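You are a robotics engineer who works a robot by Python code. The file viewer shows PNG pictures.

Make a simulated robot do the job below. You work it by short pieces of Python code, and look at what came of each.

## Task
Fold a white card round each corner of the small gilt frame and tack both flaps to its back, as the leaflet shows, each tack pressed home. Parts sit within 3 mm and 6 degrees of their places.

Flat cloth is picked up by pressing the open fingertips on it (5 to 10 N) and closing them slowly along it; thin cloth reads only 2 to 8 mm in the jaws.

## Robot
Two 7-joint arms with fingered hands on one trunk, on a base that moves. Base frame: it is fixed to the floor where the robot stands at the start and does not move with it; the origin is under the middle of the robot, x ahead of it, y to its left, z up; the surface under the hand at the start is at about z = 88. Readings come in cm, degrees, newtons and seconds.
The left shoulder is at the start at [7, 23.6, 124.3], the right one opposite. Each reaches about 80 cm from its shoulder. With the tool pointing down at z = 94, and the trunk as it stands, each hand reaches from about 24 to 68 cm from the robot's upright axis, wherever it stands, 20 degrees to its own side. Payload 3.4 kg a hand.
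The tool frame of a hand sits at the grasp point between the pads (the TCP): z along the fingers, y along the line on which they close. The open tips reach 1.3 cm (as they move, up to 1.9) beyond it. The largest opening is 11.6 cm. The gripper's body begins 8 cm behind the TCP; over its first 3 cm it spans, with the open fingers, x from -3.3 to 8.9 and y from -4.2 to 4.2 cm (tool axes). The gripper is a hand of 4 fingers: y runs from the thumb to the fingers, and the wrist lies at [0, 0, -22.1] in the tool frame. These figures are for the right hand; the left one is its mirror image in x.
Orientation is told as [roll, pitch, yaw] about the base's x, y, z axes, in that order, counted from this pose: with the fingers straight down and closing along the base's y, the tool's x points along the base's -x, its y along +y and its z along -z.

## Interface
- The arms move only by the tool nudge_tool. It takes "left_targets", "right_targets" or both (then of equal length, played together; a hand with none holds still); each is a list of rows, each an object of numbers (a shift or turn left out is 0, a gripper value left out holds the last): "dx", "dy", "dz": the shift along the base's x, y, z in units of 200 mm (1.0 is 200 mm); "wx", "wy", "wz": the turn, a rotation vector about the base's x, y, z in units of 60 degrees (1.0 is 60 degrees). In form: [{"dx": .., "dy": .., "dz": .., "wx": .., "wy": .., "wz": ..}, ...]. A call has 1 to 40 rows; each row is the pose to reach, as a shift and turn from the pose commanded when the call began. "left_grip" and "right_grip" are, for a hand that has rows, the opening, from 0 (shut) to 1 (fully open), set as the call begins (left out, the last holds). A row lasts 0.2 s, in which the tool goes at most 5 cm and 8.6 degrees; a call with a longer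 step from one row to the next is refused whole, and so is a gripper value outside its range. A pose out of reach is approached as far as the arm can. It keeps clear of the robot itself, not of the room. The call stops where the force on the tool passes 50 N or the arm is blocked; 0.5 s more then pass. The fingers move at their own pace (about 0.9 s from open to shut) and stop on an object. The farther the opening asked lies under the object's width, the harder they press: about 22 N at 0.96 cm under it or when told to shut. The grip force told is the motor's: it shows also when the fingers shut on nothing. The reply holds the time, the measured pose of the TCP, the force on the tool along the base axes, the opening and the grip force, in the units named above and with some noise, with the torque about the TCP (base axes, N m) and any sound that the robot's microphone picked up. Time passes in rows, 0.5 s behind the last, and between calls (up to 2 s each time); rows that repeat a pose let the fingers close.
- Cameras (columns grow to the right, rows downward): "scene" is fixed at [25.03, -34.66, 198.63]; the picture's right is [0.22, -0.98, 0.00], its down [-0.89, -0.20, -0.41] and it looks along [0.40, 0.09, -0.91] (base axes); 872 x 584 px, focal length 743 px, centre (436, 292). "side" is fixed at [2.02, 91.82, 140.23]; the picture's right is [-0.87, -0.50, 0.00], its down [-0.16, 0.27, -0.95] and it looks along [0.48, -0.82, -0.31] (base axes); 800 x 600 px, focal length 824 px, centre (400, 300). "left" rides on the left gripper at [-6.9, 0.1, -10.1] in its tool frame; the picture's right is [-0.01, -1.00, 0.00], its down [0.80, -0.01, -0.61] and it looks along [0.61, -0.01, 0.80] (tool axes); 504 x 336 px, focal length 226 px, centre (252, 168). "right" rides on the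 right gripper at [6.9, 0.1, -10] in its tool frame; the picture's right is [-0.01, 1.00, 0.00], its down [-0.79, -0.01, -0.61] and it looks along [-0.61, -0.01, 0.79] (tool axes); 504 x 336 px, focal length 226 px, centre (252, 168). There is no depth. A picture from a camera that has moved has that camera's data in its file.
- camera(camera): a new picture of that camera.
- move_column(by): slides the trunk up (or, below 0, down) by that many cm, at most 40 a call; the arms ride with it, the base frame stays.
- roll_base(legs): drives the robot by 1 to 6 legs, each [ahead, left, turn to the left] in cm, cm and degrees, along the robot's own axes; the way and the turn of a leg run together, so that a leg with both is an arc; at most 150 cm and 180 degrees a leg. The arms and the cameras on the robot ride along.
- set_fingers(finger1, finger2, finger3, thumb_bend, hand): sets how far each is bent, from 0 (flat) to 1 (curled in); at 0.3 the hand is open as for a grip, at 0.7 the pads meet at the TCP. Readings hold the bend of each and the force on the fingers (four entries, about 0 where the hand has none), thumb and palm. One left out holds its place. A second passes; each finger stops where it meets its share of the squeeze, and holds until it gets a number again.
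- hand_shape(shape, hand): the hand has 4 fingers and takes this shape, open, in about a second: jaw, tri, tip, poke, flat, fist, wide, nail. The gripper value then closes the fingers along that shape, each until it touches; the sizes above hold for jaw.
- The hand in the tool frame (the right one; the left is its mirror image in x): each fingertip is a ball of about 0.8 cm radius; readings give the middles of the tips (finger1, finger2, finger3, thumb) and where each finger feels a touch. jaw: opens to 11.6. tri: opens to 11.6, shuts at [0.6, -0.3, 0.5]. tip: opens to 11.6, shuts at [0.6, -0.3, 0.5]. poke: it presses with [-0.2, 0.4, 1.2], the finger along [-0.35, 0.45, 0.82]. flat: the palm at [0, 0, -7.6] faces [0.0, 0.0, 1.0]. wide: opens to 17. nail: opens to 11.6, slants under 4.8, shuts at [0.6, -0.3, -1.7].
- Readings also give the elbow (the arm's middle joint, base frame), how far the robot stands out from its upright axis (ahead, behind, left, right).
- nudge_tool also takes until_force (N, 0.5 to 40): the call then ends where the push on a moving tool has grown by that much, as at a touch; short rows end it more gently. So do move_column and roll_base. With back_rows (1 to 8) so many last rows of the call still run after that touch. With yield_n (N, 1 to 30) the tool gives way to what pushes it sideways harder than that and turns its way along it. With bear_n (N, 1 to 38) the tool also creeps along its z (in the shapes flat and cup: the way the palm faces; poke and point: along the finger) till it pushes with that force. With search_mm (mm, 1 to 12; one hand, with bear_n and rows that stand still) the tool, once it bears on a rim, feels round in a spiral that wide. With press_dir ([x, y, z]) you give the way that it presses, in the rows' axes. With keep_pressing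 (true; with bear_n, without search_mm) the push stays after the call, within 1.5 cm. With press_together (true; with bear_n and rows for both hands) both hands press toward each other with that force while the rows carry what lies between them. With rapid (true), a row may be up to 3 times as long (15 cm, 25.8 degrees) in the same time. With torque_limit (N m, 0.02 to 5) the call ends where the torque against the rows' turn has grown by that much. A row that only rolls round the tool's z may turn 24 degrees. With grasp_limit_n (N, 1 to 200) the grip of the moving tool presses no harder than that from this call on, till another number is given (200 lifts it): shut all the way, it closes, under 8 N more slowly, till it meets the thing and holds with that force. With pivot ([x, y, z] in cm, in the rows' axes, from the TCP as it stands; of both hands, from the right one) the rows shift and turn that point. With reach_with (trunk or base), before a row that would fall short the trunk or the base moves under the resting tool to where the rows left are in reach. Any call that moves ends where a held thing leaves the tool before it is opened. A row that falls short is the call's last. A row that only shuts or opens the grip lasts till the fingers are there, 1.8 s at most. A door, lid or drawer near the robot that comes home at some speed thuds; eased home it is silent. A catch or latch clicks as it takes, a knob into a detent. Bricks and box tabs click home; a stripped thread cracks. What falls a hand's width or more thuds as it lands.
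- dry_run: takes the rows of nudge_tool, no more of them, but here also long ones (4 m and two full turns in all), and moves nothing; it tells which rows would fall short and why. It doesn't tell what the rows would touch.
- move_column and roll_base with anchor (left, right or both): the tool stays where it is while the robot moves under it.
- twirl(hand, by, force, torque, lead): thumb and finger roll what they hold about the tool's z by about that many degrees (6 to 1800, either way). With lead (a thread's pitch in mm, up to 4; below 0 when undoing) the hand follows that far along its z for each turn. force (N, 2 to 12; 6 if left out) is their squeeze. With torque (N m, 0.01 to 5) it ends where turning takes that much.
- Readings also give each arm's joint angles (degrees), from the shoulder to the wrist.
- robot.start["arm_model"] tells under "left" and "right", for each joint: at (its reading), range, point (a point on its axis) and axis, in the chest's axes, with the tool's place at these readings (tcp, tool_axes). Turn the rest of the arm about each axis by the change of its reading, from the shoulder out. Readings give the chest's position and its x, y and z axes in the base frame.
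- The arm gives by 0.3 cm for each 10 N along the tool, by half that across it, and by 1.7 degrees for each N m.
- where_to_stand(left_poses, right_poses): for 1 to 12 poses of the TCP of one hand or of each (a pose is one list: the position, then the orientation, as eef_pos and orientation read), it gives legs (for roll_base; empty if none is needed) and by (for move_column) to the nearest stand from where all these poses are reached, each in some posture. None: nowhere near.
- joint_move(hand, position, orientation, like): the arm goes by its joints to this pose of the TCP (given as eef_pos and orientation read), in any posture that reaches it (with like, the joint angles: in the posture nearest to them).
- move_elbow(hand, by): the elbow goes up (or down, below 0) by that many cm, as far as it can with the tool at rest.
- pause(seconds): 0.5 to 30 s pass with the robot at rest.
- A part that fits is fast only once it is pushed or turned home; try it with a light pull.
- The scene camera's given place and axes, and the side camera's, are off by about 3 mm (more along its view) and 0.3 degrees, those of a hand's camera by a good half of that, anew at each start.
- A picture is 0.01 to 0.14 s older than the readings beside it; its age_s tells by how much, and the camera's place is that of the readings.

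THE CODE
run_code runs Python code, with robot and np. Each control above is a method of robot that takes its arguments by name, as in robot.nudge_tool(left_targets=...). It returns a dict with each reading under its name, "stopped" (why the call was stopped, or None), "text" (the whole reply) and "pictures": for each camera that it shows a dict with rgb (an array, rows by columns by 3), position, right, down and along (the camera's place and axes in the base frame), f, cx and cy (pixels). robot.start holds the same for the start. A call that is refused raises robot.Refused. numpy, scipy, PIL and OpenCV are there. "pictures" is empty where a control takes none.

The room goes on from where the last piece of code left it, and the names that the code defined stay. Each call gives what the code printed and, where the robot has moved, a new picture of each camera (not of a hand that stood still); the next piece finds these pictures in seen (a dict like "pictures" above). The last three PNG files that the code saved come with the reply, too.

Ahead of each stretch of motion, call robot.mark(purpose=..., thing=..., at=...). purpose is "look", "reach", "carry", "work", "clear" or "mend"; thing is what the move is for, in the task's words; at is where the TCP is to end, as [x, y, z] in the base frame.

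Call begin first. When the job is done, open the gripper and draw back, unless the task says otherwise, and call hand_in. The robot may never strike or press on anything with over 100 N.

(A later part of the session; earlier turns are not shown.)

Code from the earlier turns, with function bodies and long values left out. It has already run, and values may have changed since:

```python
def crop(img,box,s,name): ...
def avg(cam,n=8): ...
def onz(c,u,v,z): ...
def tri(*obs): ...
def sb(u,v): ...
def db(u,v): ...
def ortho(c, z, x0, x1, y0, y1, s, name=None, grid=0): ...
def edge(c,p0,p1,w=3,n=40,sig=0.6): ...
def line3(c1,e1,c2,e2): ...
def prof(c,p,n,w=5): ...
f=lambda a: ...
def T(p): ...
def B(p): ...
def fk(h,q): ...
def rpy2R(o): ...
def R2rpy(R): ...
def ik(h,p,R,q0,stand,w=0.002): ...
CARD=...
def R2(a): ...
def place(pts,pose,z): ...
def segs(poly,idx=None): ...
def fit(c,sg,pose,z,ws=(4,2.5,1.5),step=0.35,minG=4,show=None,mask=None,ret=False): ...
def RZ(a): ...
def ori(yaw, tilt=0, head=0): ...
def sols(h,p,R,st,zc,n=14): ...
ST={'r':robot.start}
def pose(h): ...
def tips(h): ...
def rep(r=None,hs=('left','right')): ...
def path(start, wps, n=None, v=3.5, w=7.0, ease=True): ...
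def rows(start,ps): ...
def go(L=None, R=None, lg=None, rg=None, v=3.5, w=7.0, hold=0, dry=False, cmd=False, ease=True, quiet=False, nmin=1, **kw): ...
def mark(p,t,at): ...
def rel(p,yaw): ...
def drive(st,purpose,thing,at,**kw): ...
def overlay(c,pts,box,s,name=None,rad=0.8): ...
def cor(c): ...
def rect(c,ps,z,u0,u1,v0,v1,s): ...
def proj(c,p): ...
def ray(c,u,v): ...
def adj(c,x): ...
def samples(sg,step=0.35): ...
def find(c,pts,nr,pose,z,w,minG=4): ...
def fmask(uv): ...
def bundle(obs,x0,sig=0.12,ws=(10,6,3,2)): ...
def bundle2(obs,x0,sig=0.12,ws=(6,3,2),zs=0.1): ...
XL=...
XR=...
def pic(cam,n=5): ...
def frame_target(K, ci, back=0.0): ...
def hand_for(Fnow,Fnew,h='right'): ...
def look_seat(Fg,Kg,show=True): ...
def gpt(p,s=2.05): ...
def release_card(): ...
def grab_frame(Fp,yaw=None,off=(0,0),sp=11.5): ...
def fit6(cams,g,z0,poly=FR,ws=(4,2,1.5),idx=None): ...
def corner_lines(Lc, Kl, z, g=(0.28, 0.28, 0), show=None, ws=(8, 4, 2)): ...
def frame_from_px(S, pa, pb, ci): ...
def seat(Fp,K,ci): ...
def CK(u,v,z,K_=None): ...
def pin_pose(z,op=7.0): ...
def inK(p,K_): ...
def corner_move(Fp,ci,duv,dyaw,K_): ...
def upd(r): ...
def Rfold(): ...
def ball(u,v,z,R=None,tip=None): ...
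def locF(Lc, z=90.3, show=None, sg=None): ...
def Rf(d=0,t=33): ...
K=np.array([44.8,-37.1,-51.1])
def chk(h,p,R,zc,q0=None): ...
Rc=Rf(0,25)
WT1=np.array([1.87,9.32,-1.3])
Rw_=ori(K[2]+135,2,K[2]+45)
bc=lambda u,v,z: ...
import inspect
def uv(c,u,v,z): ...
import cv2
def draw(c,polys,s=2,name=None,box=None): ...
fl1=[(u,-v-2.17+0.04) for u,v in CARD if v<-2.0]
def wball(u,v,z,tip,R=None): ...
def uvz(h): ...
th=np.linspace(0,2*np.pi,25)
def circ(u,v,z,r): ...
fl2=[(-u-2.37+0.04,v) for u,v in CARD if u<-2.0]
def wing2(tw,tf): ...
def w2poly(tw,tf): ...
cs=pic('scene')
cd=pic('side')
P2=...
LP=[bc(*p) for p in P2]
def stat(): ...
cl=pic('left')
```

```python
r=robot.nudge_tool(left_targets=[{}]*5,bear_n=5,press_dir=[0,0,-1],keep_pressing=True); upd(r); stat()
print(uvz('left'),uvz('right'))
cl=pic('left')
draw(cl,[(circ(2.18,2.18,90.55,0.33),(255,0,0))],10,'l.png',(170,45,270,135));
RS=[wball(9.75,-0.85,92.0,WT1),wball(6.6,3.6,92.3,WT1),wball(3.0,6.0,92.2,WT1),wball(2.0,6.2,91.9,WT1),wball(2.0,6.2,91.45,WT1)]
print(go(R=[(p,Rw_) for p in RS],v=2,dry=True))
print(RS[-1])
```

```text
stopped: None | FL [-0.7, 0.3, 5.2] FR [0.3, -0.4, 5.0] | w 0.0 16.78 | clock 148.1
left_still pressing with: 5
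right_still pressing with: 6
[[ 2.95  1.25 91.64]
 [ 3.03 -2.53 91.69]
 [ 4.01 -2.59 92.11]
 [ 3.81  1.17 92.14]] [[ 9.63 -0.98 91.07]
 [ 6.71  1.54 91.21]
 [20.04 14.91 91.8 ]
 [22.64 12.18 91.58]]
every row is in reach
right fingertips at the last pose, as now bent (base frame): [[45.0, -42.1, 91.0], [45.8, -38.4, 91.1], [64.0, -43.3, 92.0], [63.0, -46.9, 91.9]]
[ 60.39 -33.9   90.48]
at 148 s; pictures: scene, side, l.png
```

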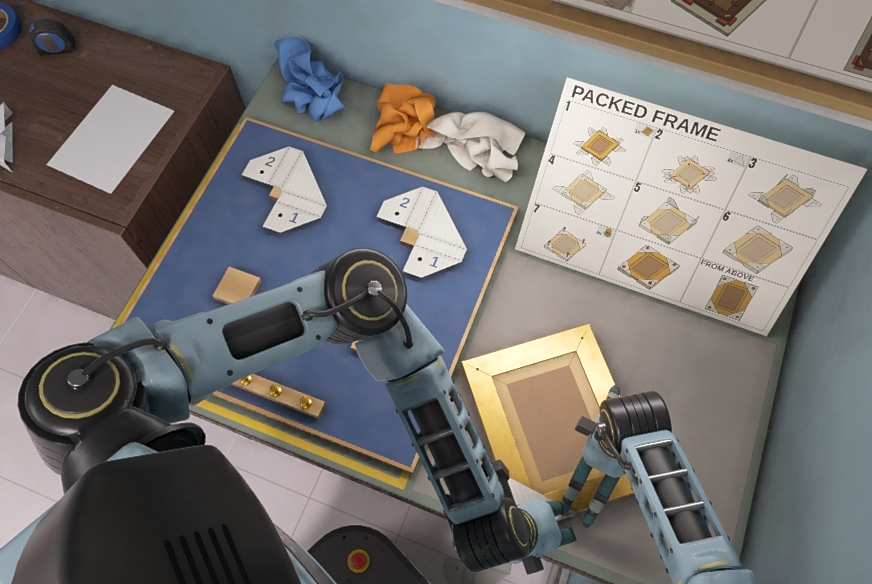

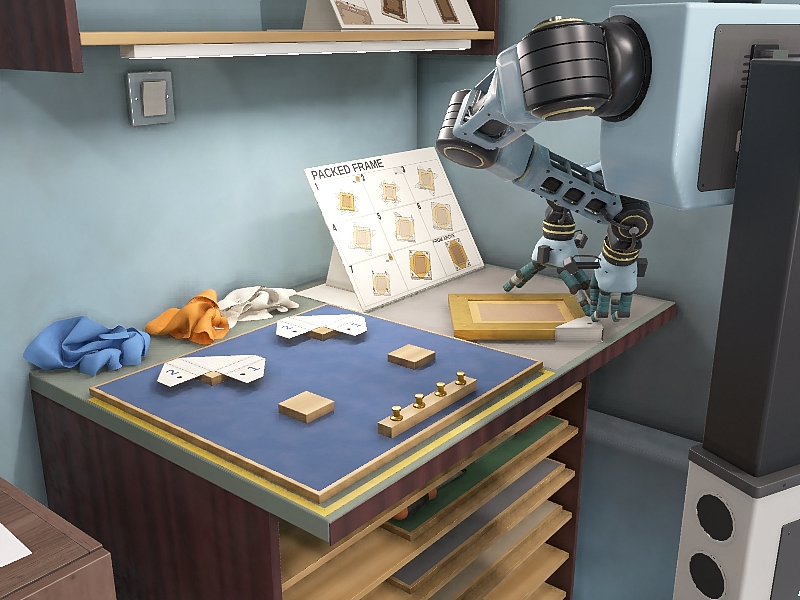

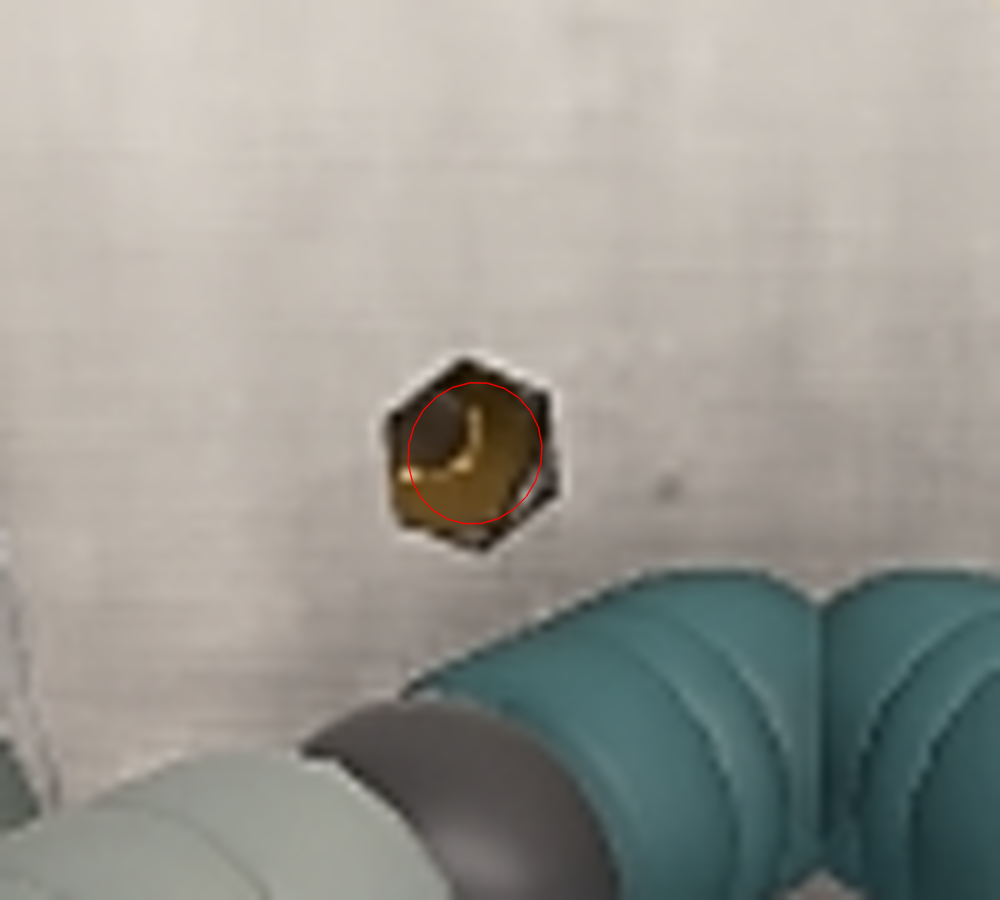

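```python
mark('work','flap 2 of the first card',RS[-1])
go(R=[(p,Rw_) for p in RS],v=2,quiet=True); stat()
print(uvz('right'))
r=robot.nudge_tool(right_targets=[{}]*4,bear_n=7,keep_pressing=True); upd(r); stat()
print(uvz('left'),uvz('right'))
cl=pic('left')
draw(cl,[(circ(2.18,2.18,90.55,0.33),(255,0,0))],10,'l.png',(170,45,270,135));
```

```text
stopped: None | FL [-0.8, 1.3, 5.2] FR [2.2, -1.9, 4.1] | w 0.0 16.82 | clock 150.4
left_still pressing with: 5
[[ 2.07  6.09 91.38]
 [-0.63  8.77 91.53]
 [12.53 22.14 92.29]
 [15.14 19.42 92.09]]
stopped: None | FL [-1.2, 0.5, 4.0] FR [1.8, -2.6, 4.9] | w 0.0 16.84 | clock 151.4
left_still pressing with: 5
right_still pressing with: 7
[[ 2.94  1.26 91.63]
 [ 3.02 -2.52 91.68]
 [ 4.   -2.57 92.1 ]
 [ 3.79  1.19 92.13]] [[ 1.8   5.99 91.19]
 [-0.84  8.76 91.25]
 [12.28 22.18 91.95]
 [14.9  19.47 91.76]]
at 151 s; pictures: scene, right, side, l.png
```

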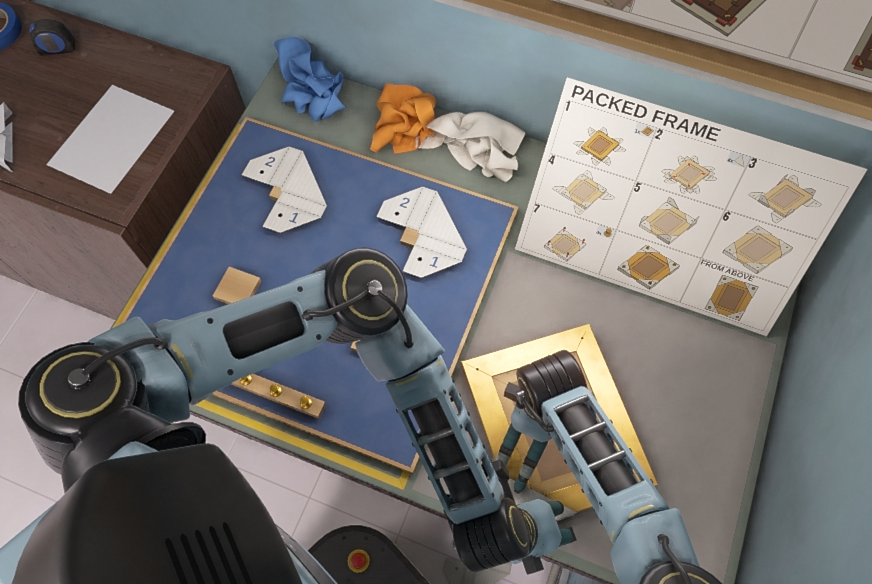

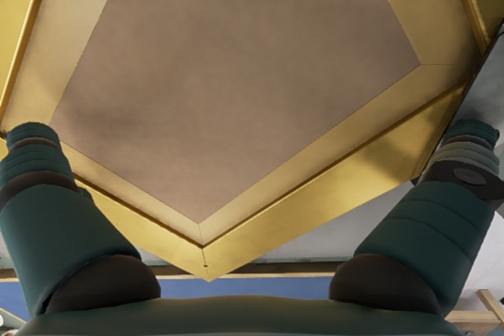

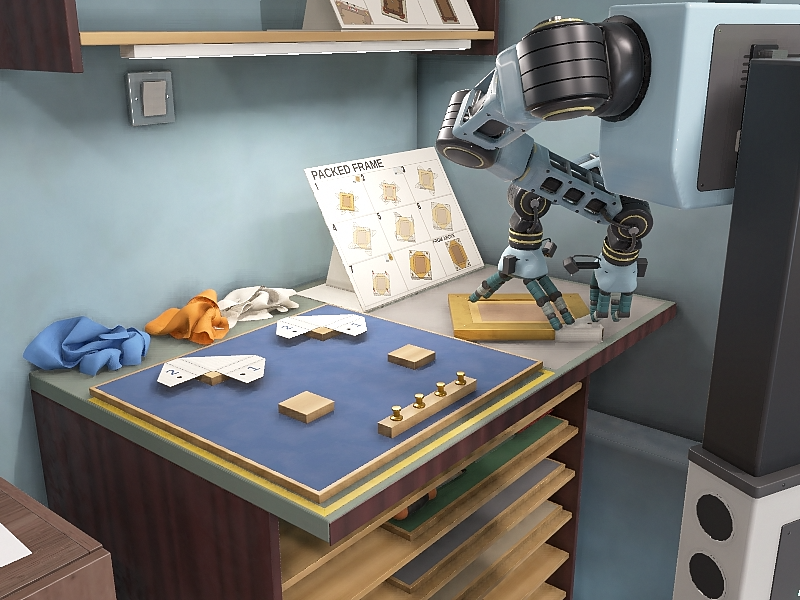

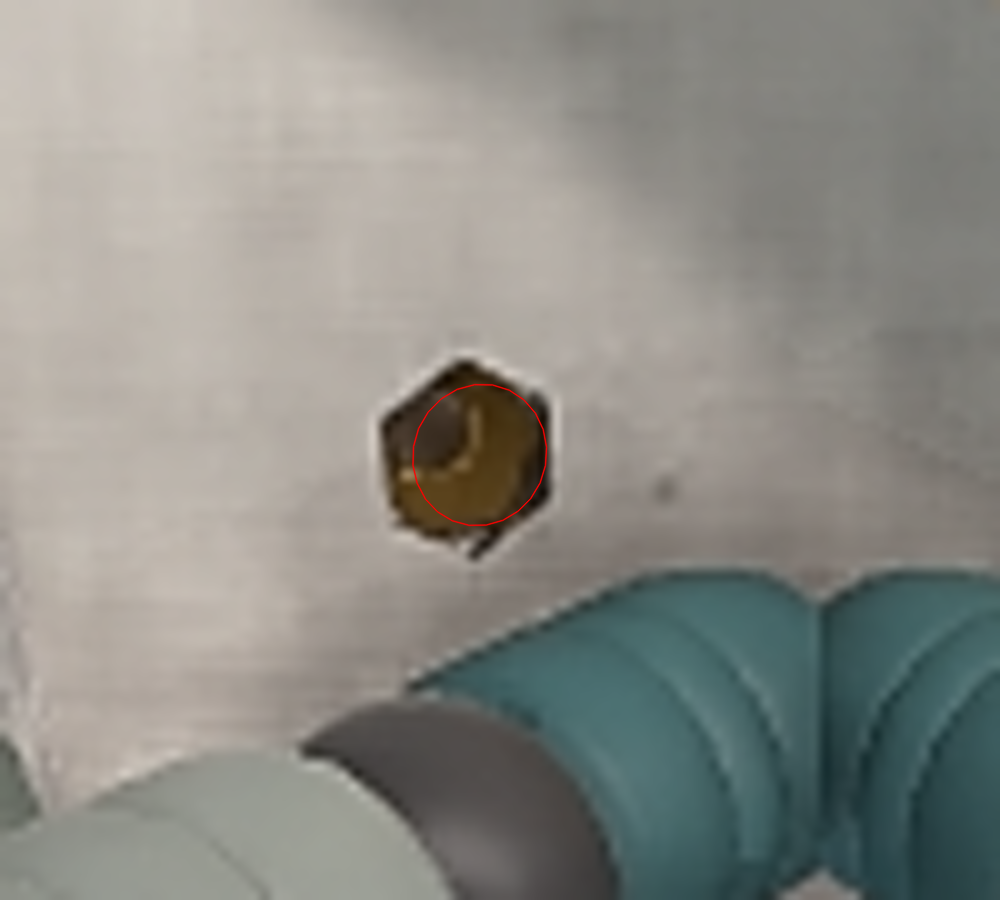

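```python
Hh=CK(2.18,2.18,92.5)
q0=np.array(ST['r']['left_joint angles'])
print(chk.__doc__)
for yaw in [84,39,0,-45,-90,-141,-170]:
    print(yaw,'H',chk('left',Hh,ori(yaw),135.9,q0))
    print('    tack',chk('left',np.array([50.9,-1.5,92.3]),ori(yaw),135.9,q0))
    print('    tack4',chk('left',np.array([50.9,13.5,92.3]),ori(yaw),135.9,q0))
```

```text
None
84 H ([66.0, -1.0, -103.0, 78.0, -112.0, 74.0, 104.0], 0.0, [55.2, -9.4, 124.1])
    tack ([78.0, 73.0, -131.0, 135.0, -135.0, 59.0, 94.0], 0.0, [53.4, 23.4, 131.9])
    tack4 ([57.0, 106.0, -116.0, 132.0, -131.0, 44.0, 60.0], 0.0, [41.0, 30.6, 137.6])
39 H ([69.0, -2.0, -107.0, 78.0, -108.0, 71.0, 60.0], 0.0, [55.5, -9.9, 125.3])
    tack ([91.0, 68.0, -145.0, 135.0, -134.0, 55.0, 54.0], 0.0, [55.2, 21.8, 133.7])
    tack4 ([52.0, 106.0, -112.0, 132.0, -131.0, 43.0, 16.0], 0.0, [41.5, 30.4, 138.0])
0 H ([71.0, -3.0, -109.0, 78.0, -106.0, 69.0, 22.0], 0.0, [55.7, -10.3, 126.2])
    tack ([91.0, 68.0, -145.0, 135.0, -134.0, 55.0, 15.0], 0.0, [55.2, 21.8, 133.7])
    tack4 ([48.0, 105.0, -108.0, 132.0, -131.0, 42.0, -22.0], 0.0, [41.9, 30.3, 138.2])
-45 H ([73.0, -4.0, -111.0, 78.0, -104.0, 68.0, -23.0], 0.0, [55.8, -10.6, 126.9])
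    tack ([91.0, 68.0, -145.0, 135.0, -134.0, 55.0, -30.0], 0.0, [55.2, 21.7, 133.7])
    tack4 ([44.0, 105.0, -105.0, 132.0, -131.0, 41.0, -66.0], 0.01, [42.3, 30.2, 138.5])
-90 H ([74.0, -4.0, -113.0, 78.0, -102.0, 66.0, -68.0], 0.0, [55.8, -10.9, 127.4])
    tack ([91.0, 68.0, -145.0, 135.0, -134.0, 55.0, -75.0], 0.01, [55.2, 21.7, 133.7])
    tack4 ([39.0, 105.0, -101.0, 132.0, -131.0, 40.0, -109.0], 0.01, [42.8, 30.0, 138.8])
-141 H ([75.0, -5.0, -114.0, 78.0, -101.0, 65.0, -118.0], 0.01, [55.8, -11.2, 127.9])
    tack ([91.0, 68.0, -145.0, 135.0, -134.0, 55.0, -126.0], 0.01, [55.2, 21.7, 133.7])
    tack4 ([34.0, 104.0, -96.0, 132.0, -132.0, 40.0, -159.0], 0.01, [43.3, 29.8, 139.1])
-170 H ([24.0, -10.0, -49.0, 75.0, -162.0, 99.0, 170.0], 3.19, [42.8, -7.6, 112.5])
    tack ([-26.0, 56.0, -19.0, 135.0, -146.0, 84.0, 170.0], 0.0, [39.2, 26.0, 120.2])
    tack4 ([69.0, 108.0, -126.0, 132.0, -130.0, 47.0, 163.0], 0.0, [39.4, 31.0, 136.6])
at 151 s; pictures: none, as the robot has not moved
```

```python
PIN=np.array([-0.6,-0.3,0.5])
Rt=ori(70)
def tp(pT,R=None,pin=None):
    R=Rt if R is None else R; pin=PIN if pin is None else pin
    return T(B(np.array(pT,float))-R@pin)
print(np.abs(Rc-ori(K[2]+90,25,K[2])).max())
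LW=[bc(2.2,0.9,93.3),(np.array([43.5,-35.5,97.5]),ori(48,17,K[2])),(np.array([45.5,-22,99.5]),ori(62,6,K[2])),(tp([50.9,-1.5,97.0]),Rt)]
print(go(L=LW,dry=True))
mark('reach','first tack',LW[-1][0])
go(L=LW,quiet=True); stat()
r=robot.hand_shape(shape='tip',hand='left'); upd(r); stat()
print([l for l in r['text'].split('\n') if l.startswith('left')])
print(uvz('right'))
cl=pic('left'); draw(cl,[([[50.9,-1.5,92.4]],(255,0,0))],2,'l.png');
```

```text
0.0
every row is in reach
left fingertips at the last pose, as now bent (base frame): [[50.0, -7.6, 96.9], [48.2, -11.0, 96.9], [49.2, -11.5, 96.9], [50.9, -8.1, 96.9]]
stopped: None | FL [0.1, 0.6, 0.3] FR [0.1, -1.1, 5.5] | w 0.0 16.84 | clock 155.0
right_still pressing with: 7
stopped: None | FL [0.4, 0.5, 0.2] FR [-2.8, 0.7, 9.7] | w 11.57 16.71 | clock 155.9
right_still pressing with: 7
['left_eef_pos: [49.7, -9.38, 97.34]', 'left_orientation: [0.0, 0.0, 61.6]', 'left_wrist_force: [0.4, 0.5, 0.2]', 'left_torque: [0.0, 0.02, -0.04]', 'left_gripper_width: 11.57', 'left_finger_force: 0.0', 'left_shape: tip', 'left_bend: [0.32, 0.34, 0.34, 0.3]', 'left_finger forces: [0.0, 0.0, 0.1, 0.1, 0.0, 0.0]', 'left_fingertips: [[-1.92, 6.2, 0.62], [1.82, 5.91, 0.69], [1.84, -6.13, 0.74], [-1.9, -6.14, 0.64]]', 'left_joint angles: [80.9, 81.8, -125.1, 144.2, -128.9, 67.2, 76.1]', 'left_elbow: [54.31, 17.61, 132.73]']
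[[ 1.89  6.26 91.4 ]
 [-0.75  9.08 91.24]
 [12.35 22.22 91.83]
 [14.94 19.48 91.64]]
at 156 s; pictures: scene, left, side, l.png
```

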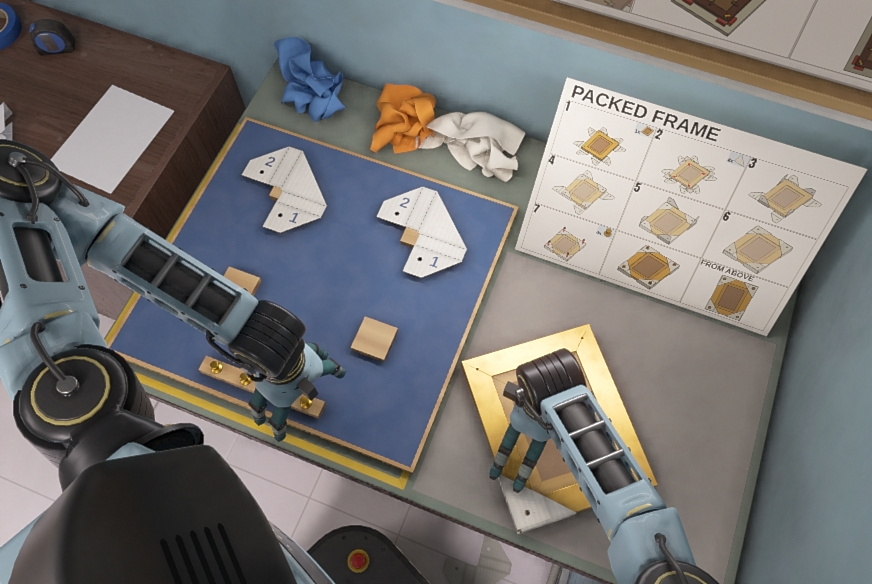

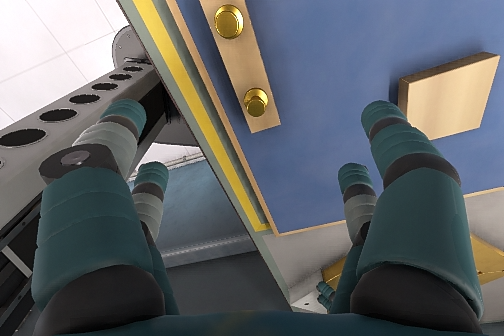

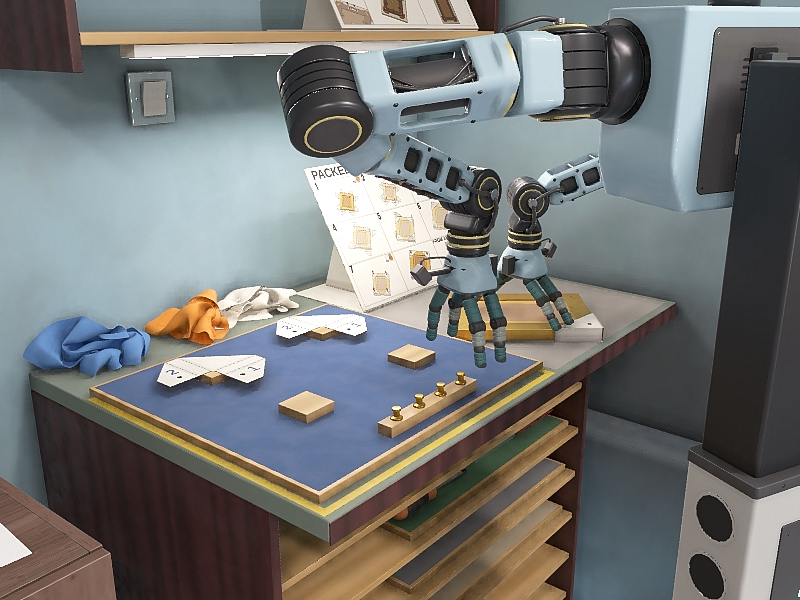

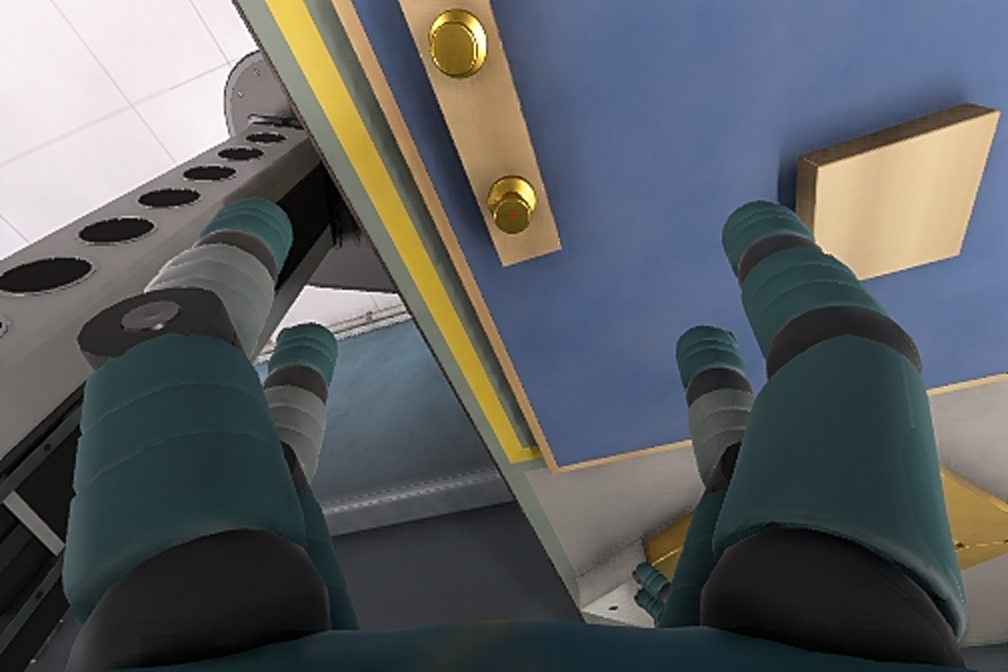

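```python
print(T(pose('left')[0]),LW[-1][0])
def ring(p,z,r): return [np.array([p[0]+r*np.cos(t),p[1]+r*np.sin(t),z]) for t in th]
cd=pic('side'); cs=pic('scene')
draw(cl,[],14,'l.png',(225,70,290,135));
draw(cl,[],14,'l2.png',(198,0,263,55));
draw(cd,[],9,'d.png',(370,355,490,445));
```

```text
[50.55 -1.71 97.34] [50.41 -1.96 97.5 ]
at 156 s; pictures: l.png, l2.png, d.png
```

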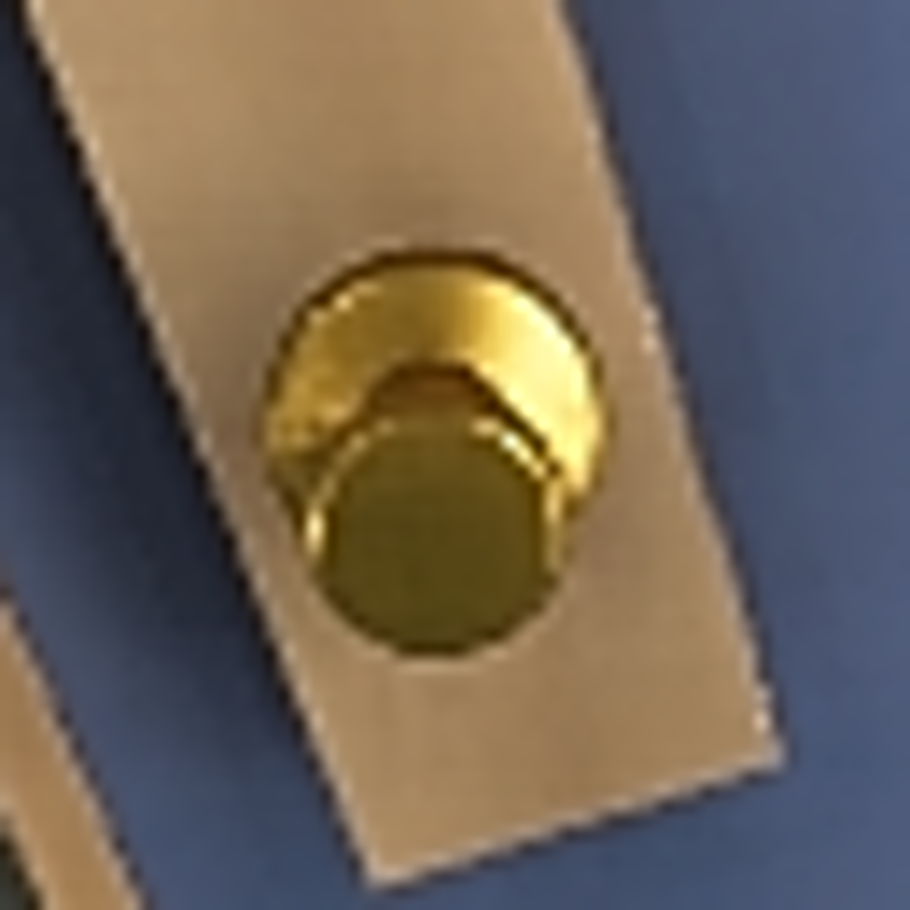

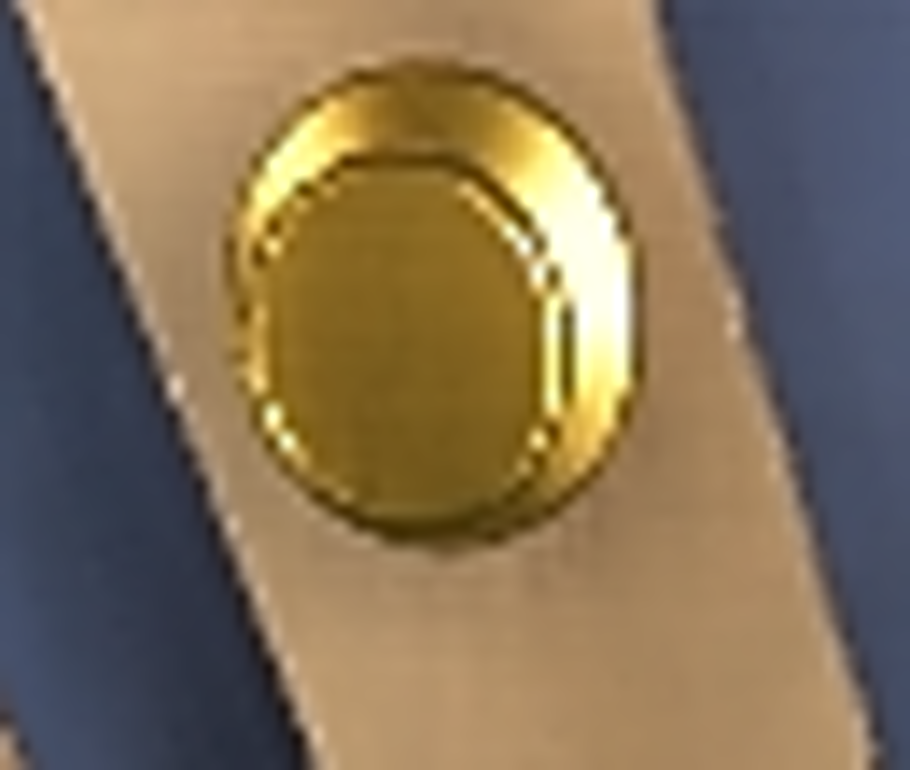

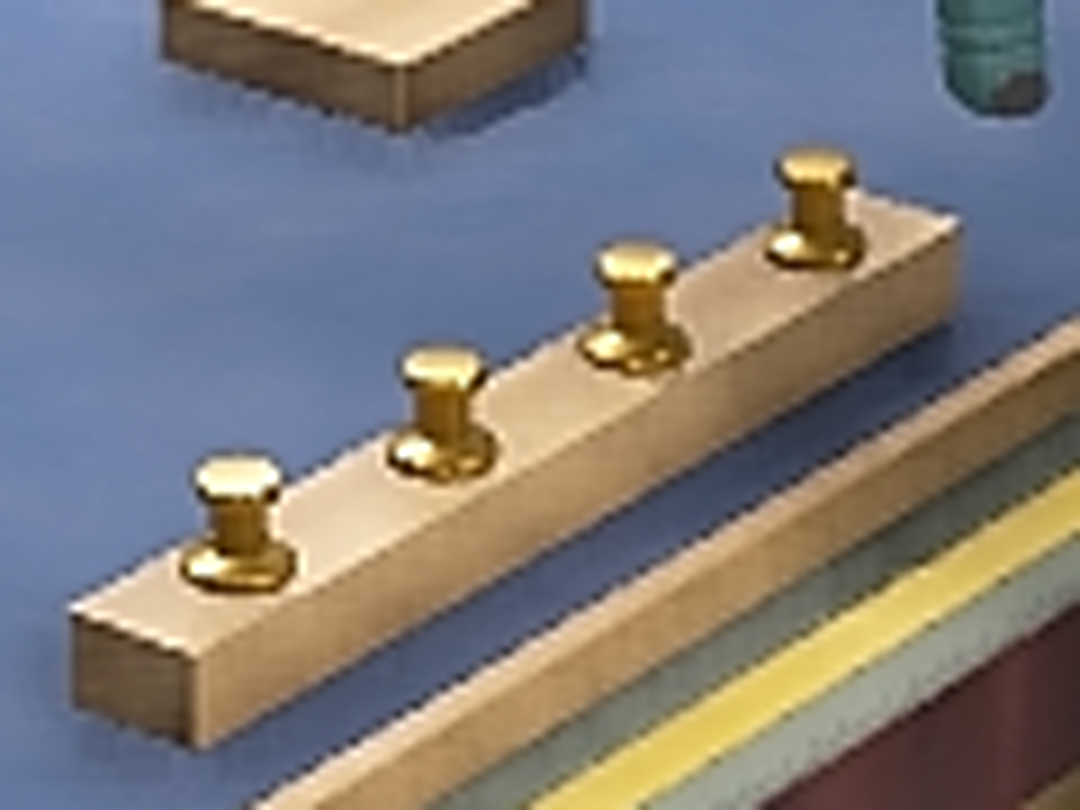

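```python
def unz(x,y,box,s): return (box[0]+(x+0.5)/s-0.5, box[1]+(y+0.5)/s-0.5)
t1l=unz(434,530,(225,70),14); f1l=unz(436,420,(225,70),14)
t2l=unz(410,345,(198,0),14); f2l=unz(438,305,(198,0),14)
t1d=unz(816,163,(370,355),9); t2d=unz(636,260,(370,355),9)
f1d=unz(816,247,(370,355),9); f2d=unz(636,349,(370,355),9)
c_l=unz(372,888,(225,70),14); c_d=unz(960,216,(370,355),9)
try:
    for a,b in [(t1l,t1d),(t2l,t2d),(f1l,f1d),(f2l,f2d),(c_l,c_d)]:
        x=tri((cl,*a),(cd,*b)); print(x, T(x[0]) if isinstance(x,tuple) else T(x))
except Exception as e: print('ERR',e)
for z in (92.3,92.4,92.5,92.6): print(z,T(onz(cl,*t1l,z)),T(onz(cl,*t2l,z)))
for z in (90.7,90.8,90.9,91.0): print(z,T(onz(cl,*f1l,z)),T(onz(cl,*f2l,z)))
```

```text
(array([50.18, -9.03, 92.63]), [0.14, 0.14]) [50.97 -1.29 92.63]
(array([50.95, -4.23, 92.55]), [0.16, 0.16]) [51.01  3.57 92.55]
(array([50.18, -9.09, 91.1 ]), [0.13, 0.13]) [50.98 -1.35 91.1 ]
(array([50.94, -4.22, 91.02]), [0.14, 0.14]) [50.99  3.58 91.02]
(array([ 48.64, -11.26,  91.18]), [0.1, 0.1]) [49.79 -3.73 91.18]
92.3 [50.83 -1.53 92.3 ] [50.85  3.46 92.3 ]
92.4 [50.84 -1.49 92.4 ] [50.86  3.46 92.4 ]
92.5 [50.85 -1.45 92.5 ] [50.87  3.46 92.5 ]
92.6 [50.86 -1.41 92.6 ] [50.88  3.47 92.6 ]
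90.7 [50.85 -1.59 90.7 ] [50.85  3.48 90.7 ]
90.8 [50.86 -1.55 90.8 ] [50.86  3.48 90.8 ]
90.9 [50.87 -1.52 90.9 ] [50.87  3.49 90.9 ]
91.0 [50.88 -1.48 91.  ] [50.88  3.49 91.  ]
at 156 s; pictures: none, as the robot has not moved
```

```python
TK=np.array([50.86,-1.48])
mark('reach','first tack',tp([*TK,91.75]))
go(L=[(tp([*TK,94.0]),Rt)],lg=2.2,v=1.2,hold=2,quiet=True,grasp_limit_n=200); stat()
print([l for l in ST['r']['text'].split('\n') if l.startswith('left')])
print(tips('left'))
cl=pic('left'); draw(cl,[(ring(TK,92.45,0.65),(255,0,0)),(ring(TK,90.95,0.9),(255,0,0))],2,'l.png');
```

```text
stopped: None | FL [0.0, 0.1, -0.9] FR [-1.0, 0.5, 8.7] | w 2.21 16.83 | clock 158.9
right_still pressing with: 7
['left_eef_pos: [49.33, -9.67, 94.41]', 'left_orientation: [0.0, 0.1, 61.1]', 'left_wrist_force: [0.0, 0.1, -0.9]', 'left_mean force: [0.13, -0.05, -0.22]', 'left_torque: [0.01, -0.05, 0.0]', 'left_gripper_width: 2.21', 'left_finger_force: 0.1', 'left_shape: tip', 'left_bend: [0.62, 0.63, 0.62, 0.62]', 'left_finger forces: [0.0, 0.0, 0.0, 0.0, 0.1, 0.0]', 'left_fingertips: [[-1.91, 1.87, 0.54], [1.91, 1.98, 0.45], [1.95, -1.97, 0.53], [-1.87, -1.87, 0.54]]', 'left_joint angles: [76.8, 76.7, -126.3, 140.0, -133.2, 63.5, 79.4]', 'left_elbow: [55.64, 16.02, 131.9]', "left joints allow a turn about the tool's z of: [250.0, -90.0]"]
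[[49.13  0.38 93.87]
 [47.71 -3.16 93.96]
 [51.4  -4.56 93.88]
 [52.63 -0.94 93.87]]
at 159 s; pictures: scene, left, side, l.png
```

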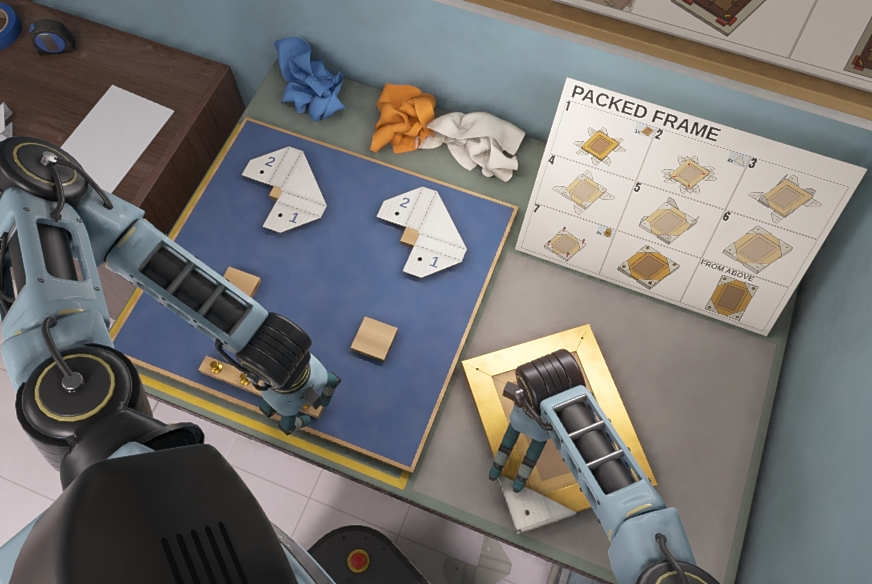

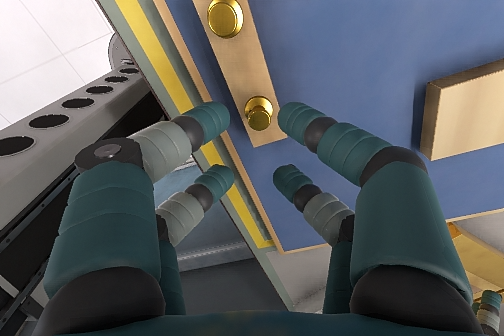

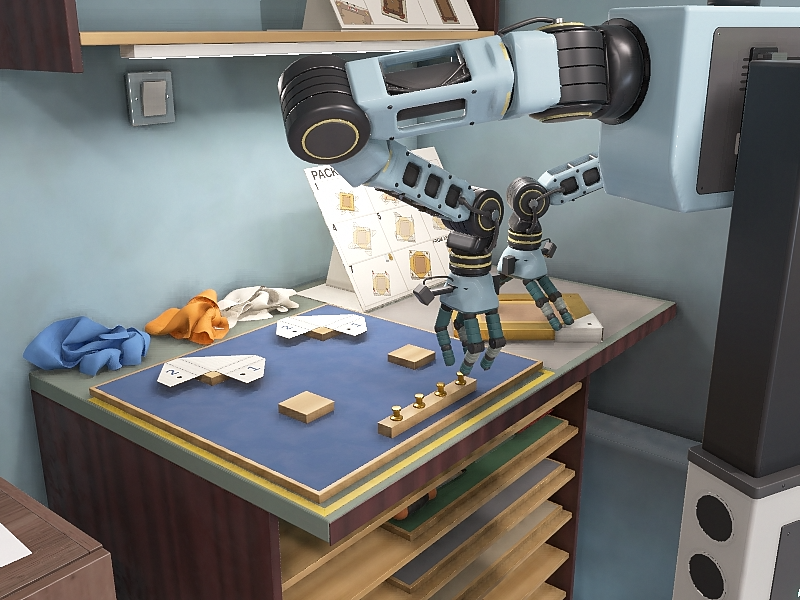

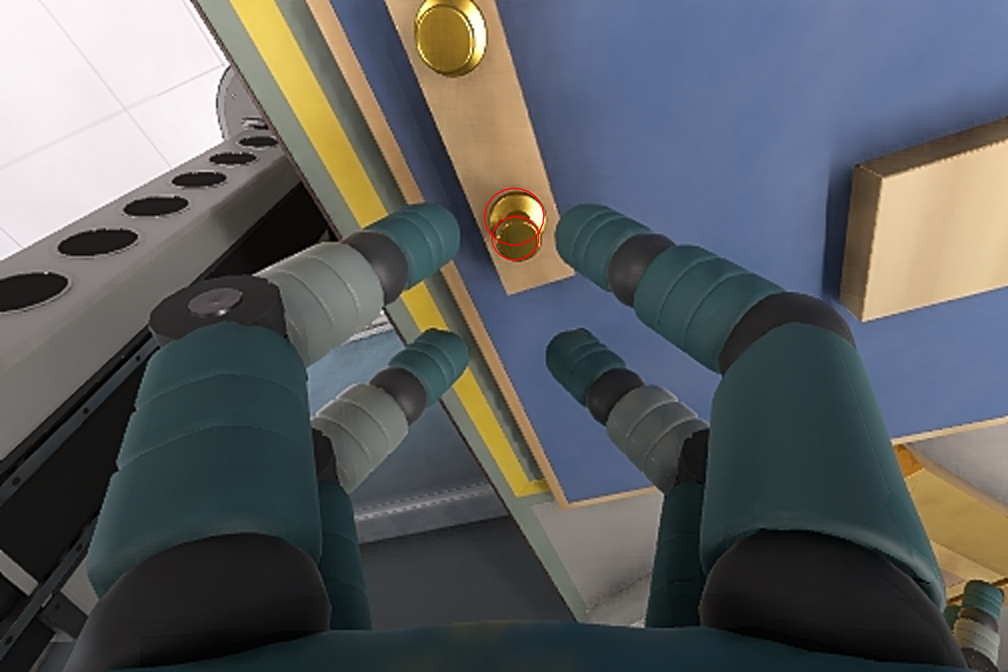

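```python
def fit_tack(c,p0,ztop=92.42,zfl=90.95,show=None):
    img=c['rgb'].astype(float)
    g=cv2.GaussianBlur(img,(0,0),0.6)
    from scipy.ndimage import map_coordinates
    gx=np.stack([cv2.Sobel(g[...,i],cv2.CV_64F,1,0,ksize=3) for i in range(3)],-1); gy=np.stack([cv2.Sobel(g[...,i],cv2.CV_64F,0,1,ksize=3) for i in range(3)],-1)
    M=np.sqrt((gx**2+gy**2).sum(-1))
    a=np.linspace(0,2*np.pi,40,endpoint=False)
    def sc(p,z,r):
        q=np.array([proj(c,B(np.array([p[0]+r*np.cos(t),p[1]+r*np.sin(t),z]))) for t in a])
        return np.sqrt(map_coordinates(M,[q[:,1],q[:,0]],order=1,mode='nearest')).mean()
    from scipy.optimize import minimize
    out=[]
    for z,r0 in ((ztop,0.66),(zfl,0.92)):
        best=max(((sc((p0[0]+dx,p0[1]+dy),z,r0),dx,dy) for dx in np.arange(-.3,.31,.06) for dy in np.arange(-.3,.31,.06)))
        res=minimize(lambda x:-sc(x[:2],z,x[2]),[p0[0]+best[1],p0[1]+best[2],r0],method='Nelder-Mead',options=dict(initial_simplex=np.array([p0[0]+best[1],p0[1]+best[2],r0])+0.03*np.r_[np.zeros((1,3)),np.eye(3)],xatol=2e-3))
        out.append(res.x)
    if show:
        q=proj(c,B(np.array([*p0[:2],91.7]))); x0=int(np.clip(q[0]-35,0,434)); y0=int(np.clip(q[1]-35,0,266))
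        draw(c,[(ring(out[0],ztop,out[0][2]),(255,0,0)),(ring(out[1],zfl,out[1][2]),(0,255,0))],13,show,(x0,y0,x0+70,y0+70))
    return out
print(fit_tack(cl,TK,show='l.png'))
tt=tips('left')
def sph(c,p,r):
    d=B(p)-np.array(c['position']); d/=np.linalg.norm(d); e1=np.cross(d,[0,0,1.]); e1/=np.linalg.norm(e1); e2=np.cross(d,e1)
    return [T(B(p)+r*(np.cos(t)*e1+np.sin(t)*e2)) for t in th]
draw(cl,[(sph(cl,t,0.8),(255,0,0)) for t in tt],7,'l2.png',(185,85,335,215));
```

```text
[array([50.93, -1.54,  0.67]), array([50.92, -1.6 ,  0.81])]
at 159 s; pictures: l.png, l2.png
```

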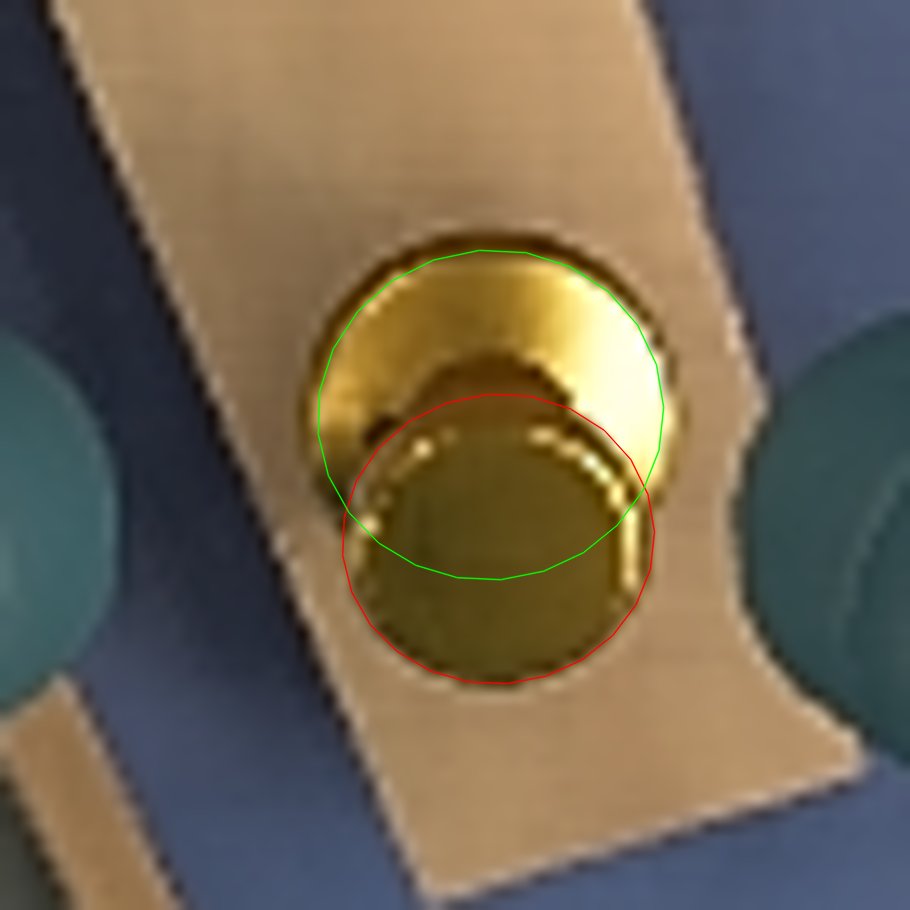

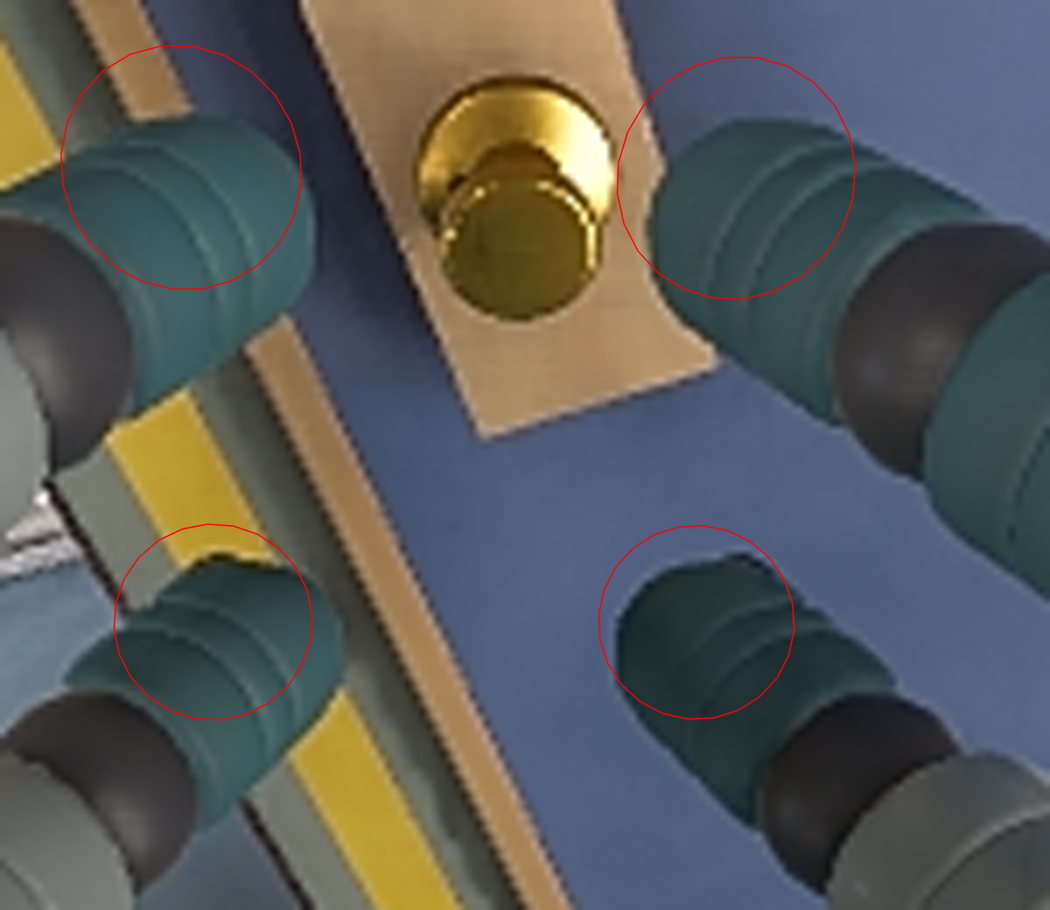

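```python
raw=robot.camera(camera='left')['pictures']['left']
pL,RL=pose('left')
for nm,c in (('raw',raw),('cal',cl)):
    print(nm,'pos',RL.T@(np.array(c['position'])-pL),'right',np.round(RL.T@np.array(c['right']),4).tolist(),'down',np.round(RL.T@np.array(c['down']),4).tolist(),'along',np.round(RL.T@np.array(c['along']),4).tolist(),c['f'],c['cx'],c['cy'],c.get('k'))
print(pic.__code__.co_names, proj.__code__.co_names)
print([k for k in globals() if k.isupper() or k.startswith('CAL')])
raw2=dict(raw); raw2['rgb']=cl['rgb']; raw2['k']=cl['k']
for k_ in ('position','right','down','along'): raw2[k_]=np.array(raw2[k_])
draw(raw2,[(sph(raw2,t,0.8),(255,0,0)) for t in tt],7,'l2.png',(185,85,335,215));
print(fit_tack(raw2,TK))
```

```text
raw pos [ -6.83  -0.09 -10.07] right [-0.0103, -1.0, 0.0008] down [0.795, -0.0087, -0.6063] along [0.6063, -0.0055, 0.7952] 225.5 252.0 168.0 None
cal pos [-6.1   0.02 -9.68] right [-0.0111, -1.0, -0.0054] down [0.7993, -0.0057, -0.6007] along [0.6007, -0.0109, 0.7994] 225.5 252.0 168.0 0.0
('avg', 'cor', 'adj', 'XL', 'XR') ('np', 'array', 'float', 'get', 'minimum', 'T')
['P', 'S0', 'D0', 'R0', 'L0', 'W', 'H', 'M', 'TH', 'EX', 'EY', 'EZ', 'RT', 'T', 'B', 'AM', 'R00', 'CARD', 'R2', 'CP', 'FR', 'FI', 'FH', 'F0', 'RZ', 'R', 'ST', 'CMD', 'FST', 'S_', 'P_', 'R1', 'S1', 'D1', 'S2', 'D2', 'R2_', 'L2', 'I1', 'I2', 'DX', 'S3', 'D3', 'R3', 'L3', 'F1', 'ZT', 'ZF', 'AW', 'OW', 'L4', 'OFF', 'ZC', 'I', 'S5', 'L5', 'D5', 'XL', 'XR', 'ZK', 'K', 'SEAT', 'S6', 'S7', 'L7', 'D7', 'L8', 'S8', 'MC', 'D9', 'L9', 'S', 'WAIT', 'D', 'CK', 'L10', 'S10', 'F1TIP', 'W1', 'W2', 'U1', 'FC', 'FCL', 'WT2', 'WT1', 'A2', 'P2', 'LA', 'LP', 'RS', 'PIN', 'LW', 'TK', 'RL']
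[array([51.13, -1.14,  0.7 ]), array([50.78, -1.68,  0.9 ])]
at 159 s; pictures: l2.png
```

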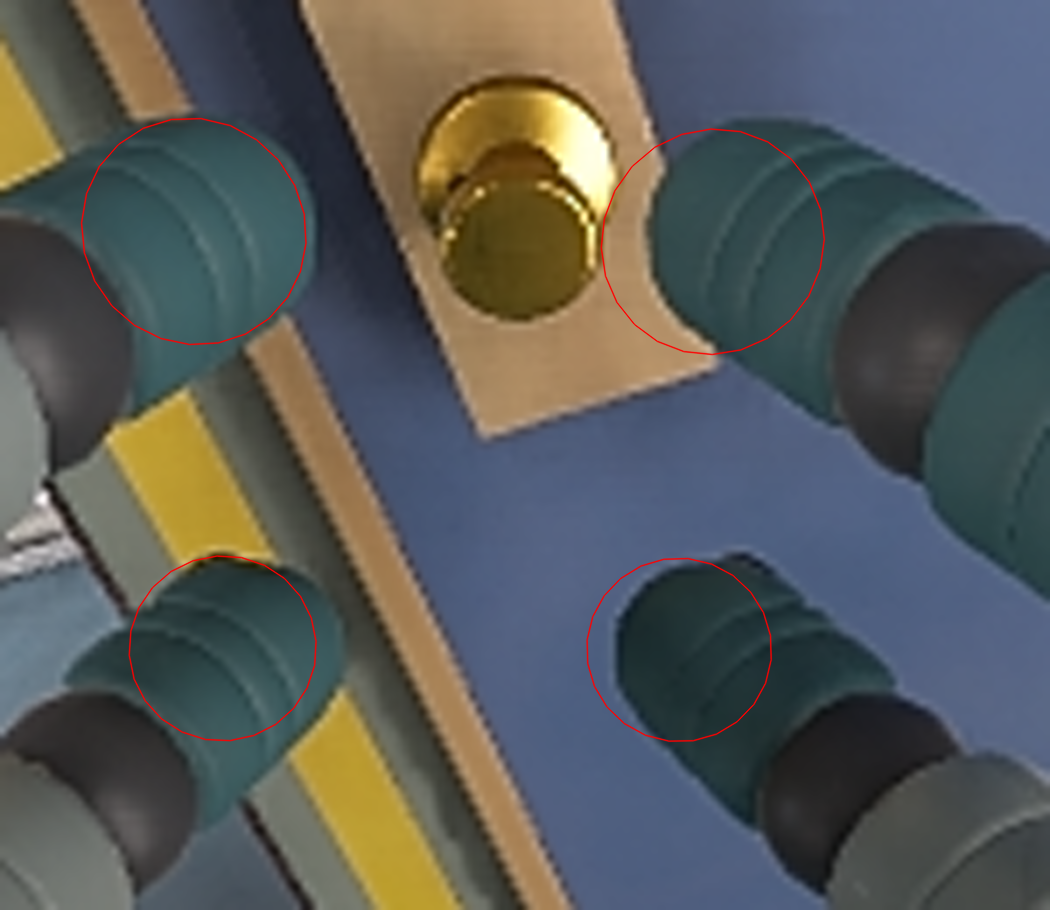

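```python
print(XL,XR)
def picN(n=5):
    c=avg('left',n) if 'n' in inspect.signature(avg).parameters else avg('left')
    c=dict(c)
    for k_ in ('position','right','down','along'): c[k_]=np.array(c[k_],float)
    c['position']=c['position']-0.23*c['right']+0.04*c['down']; c['k']=0.0
    return c
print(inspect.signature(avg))
cn=picN()
print(RL.T@(cn['position']-pL))
draw(cn,[(sph(cn,t,0.8),(255,0,0)) for t in tt],7,'l2.png',(185,85,335,215));
pt=proj(cl,B([50.93,-1.54,92.42])); pf=proj(cl,B([50.92,-1.6,90.95]))
print(T(onz(cn,*pt,92.42)),T(onz(cn,*pf,90.95)))
print(fit_tack(cn,T(onz(cn,*pt,92.42))[:2],show='l.png'))
```

```text
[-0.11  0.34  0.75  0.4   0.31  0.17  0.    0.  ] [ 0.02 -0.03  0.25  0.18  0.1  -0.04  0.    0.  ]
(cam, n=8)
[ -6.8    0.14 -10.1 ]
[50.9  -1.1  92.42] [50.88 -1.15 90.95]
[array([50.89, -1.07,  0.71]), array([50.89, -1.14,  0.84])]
at 159 s; pictures: l2.png, l.png
```

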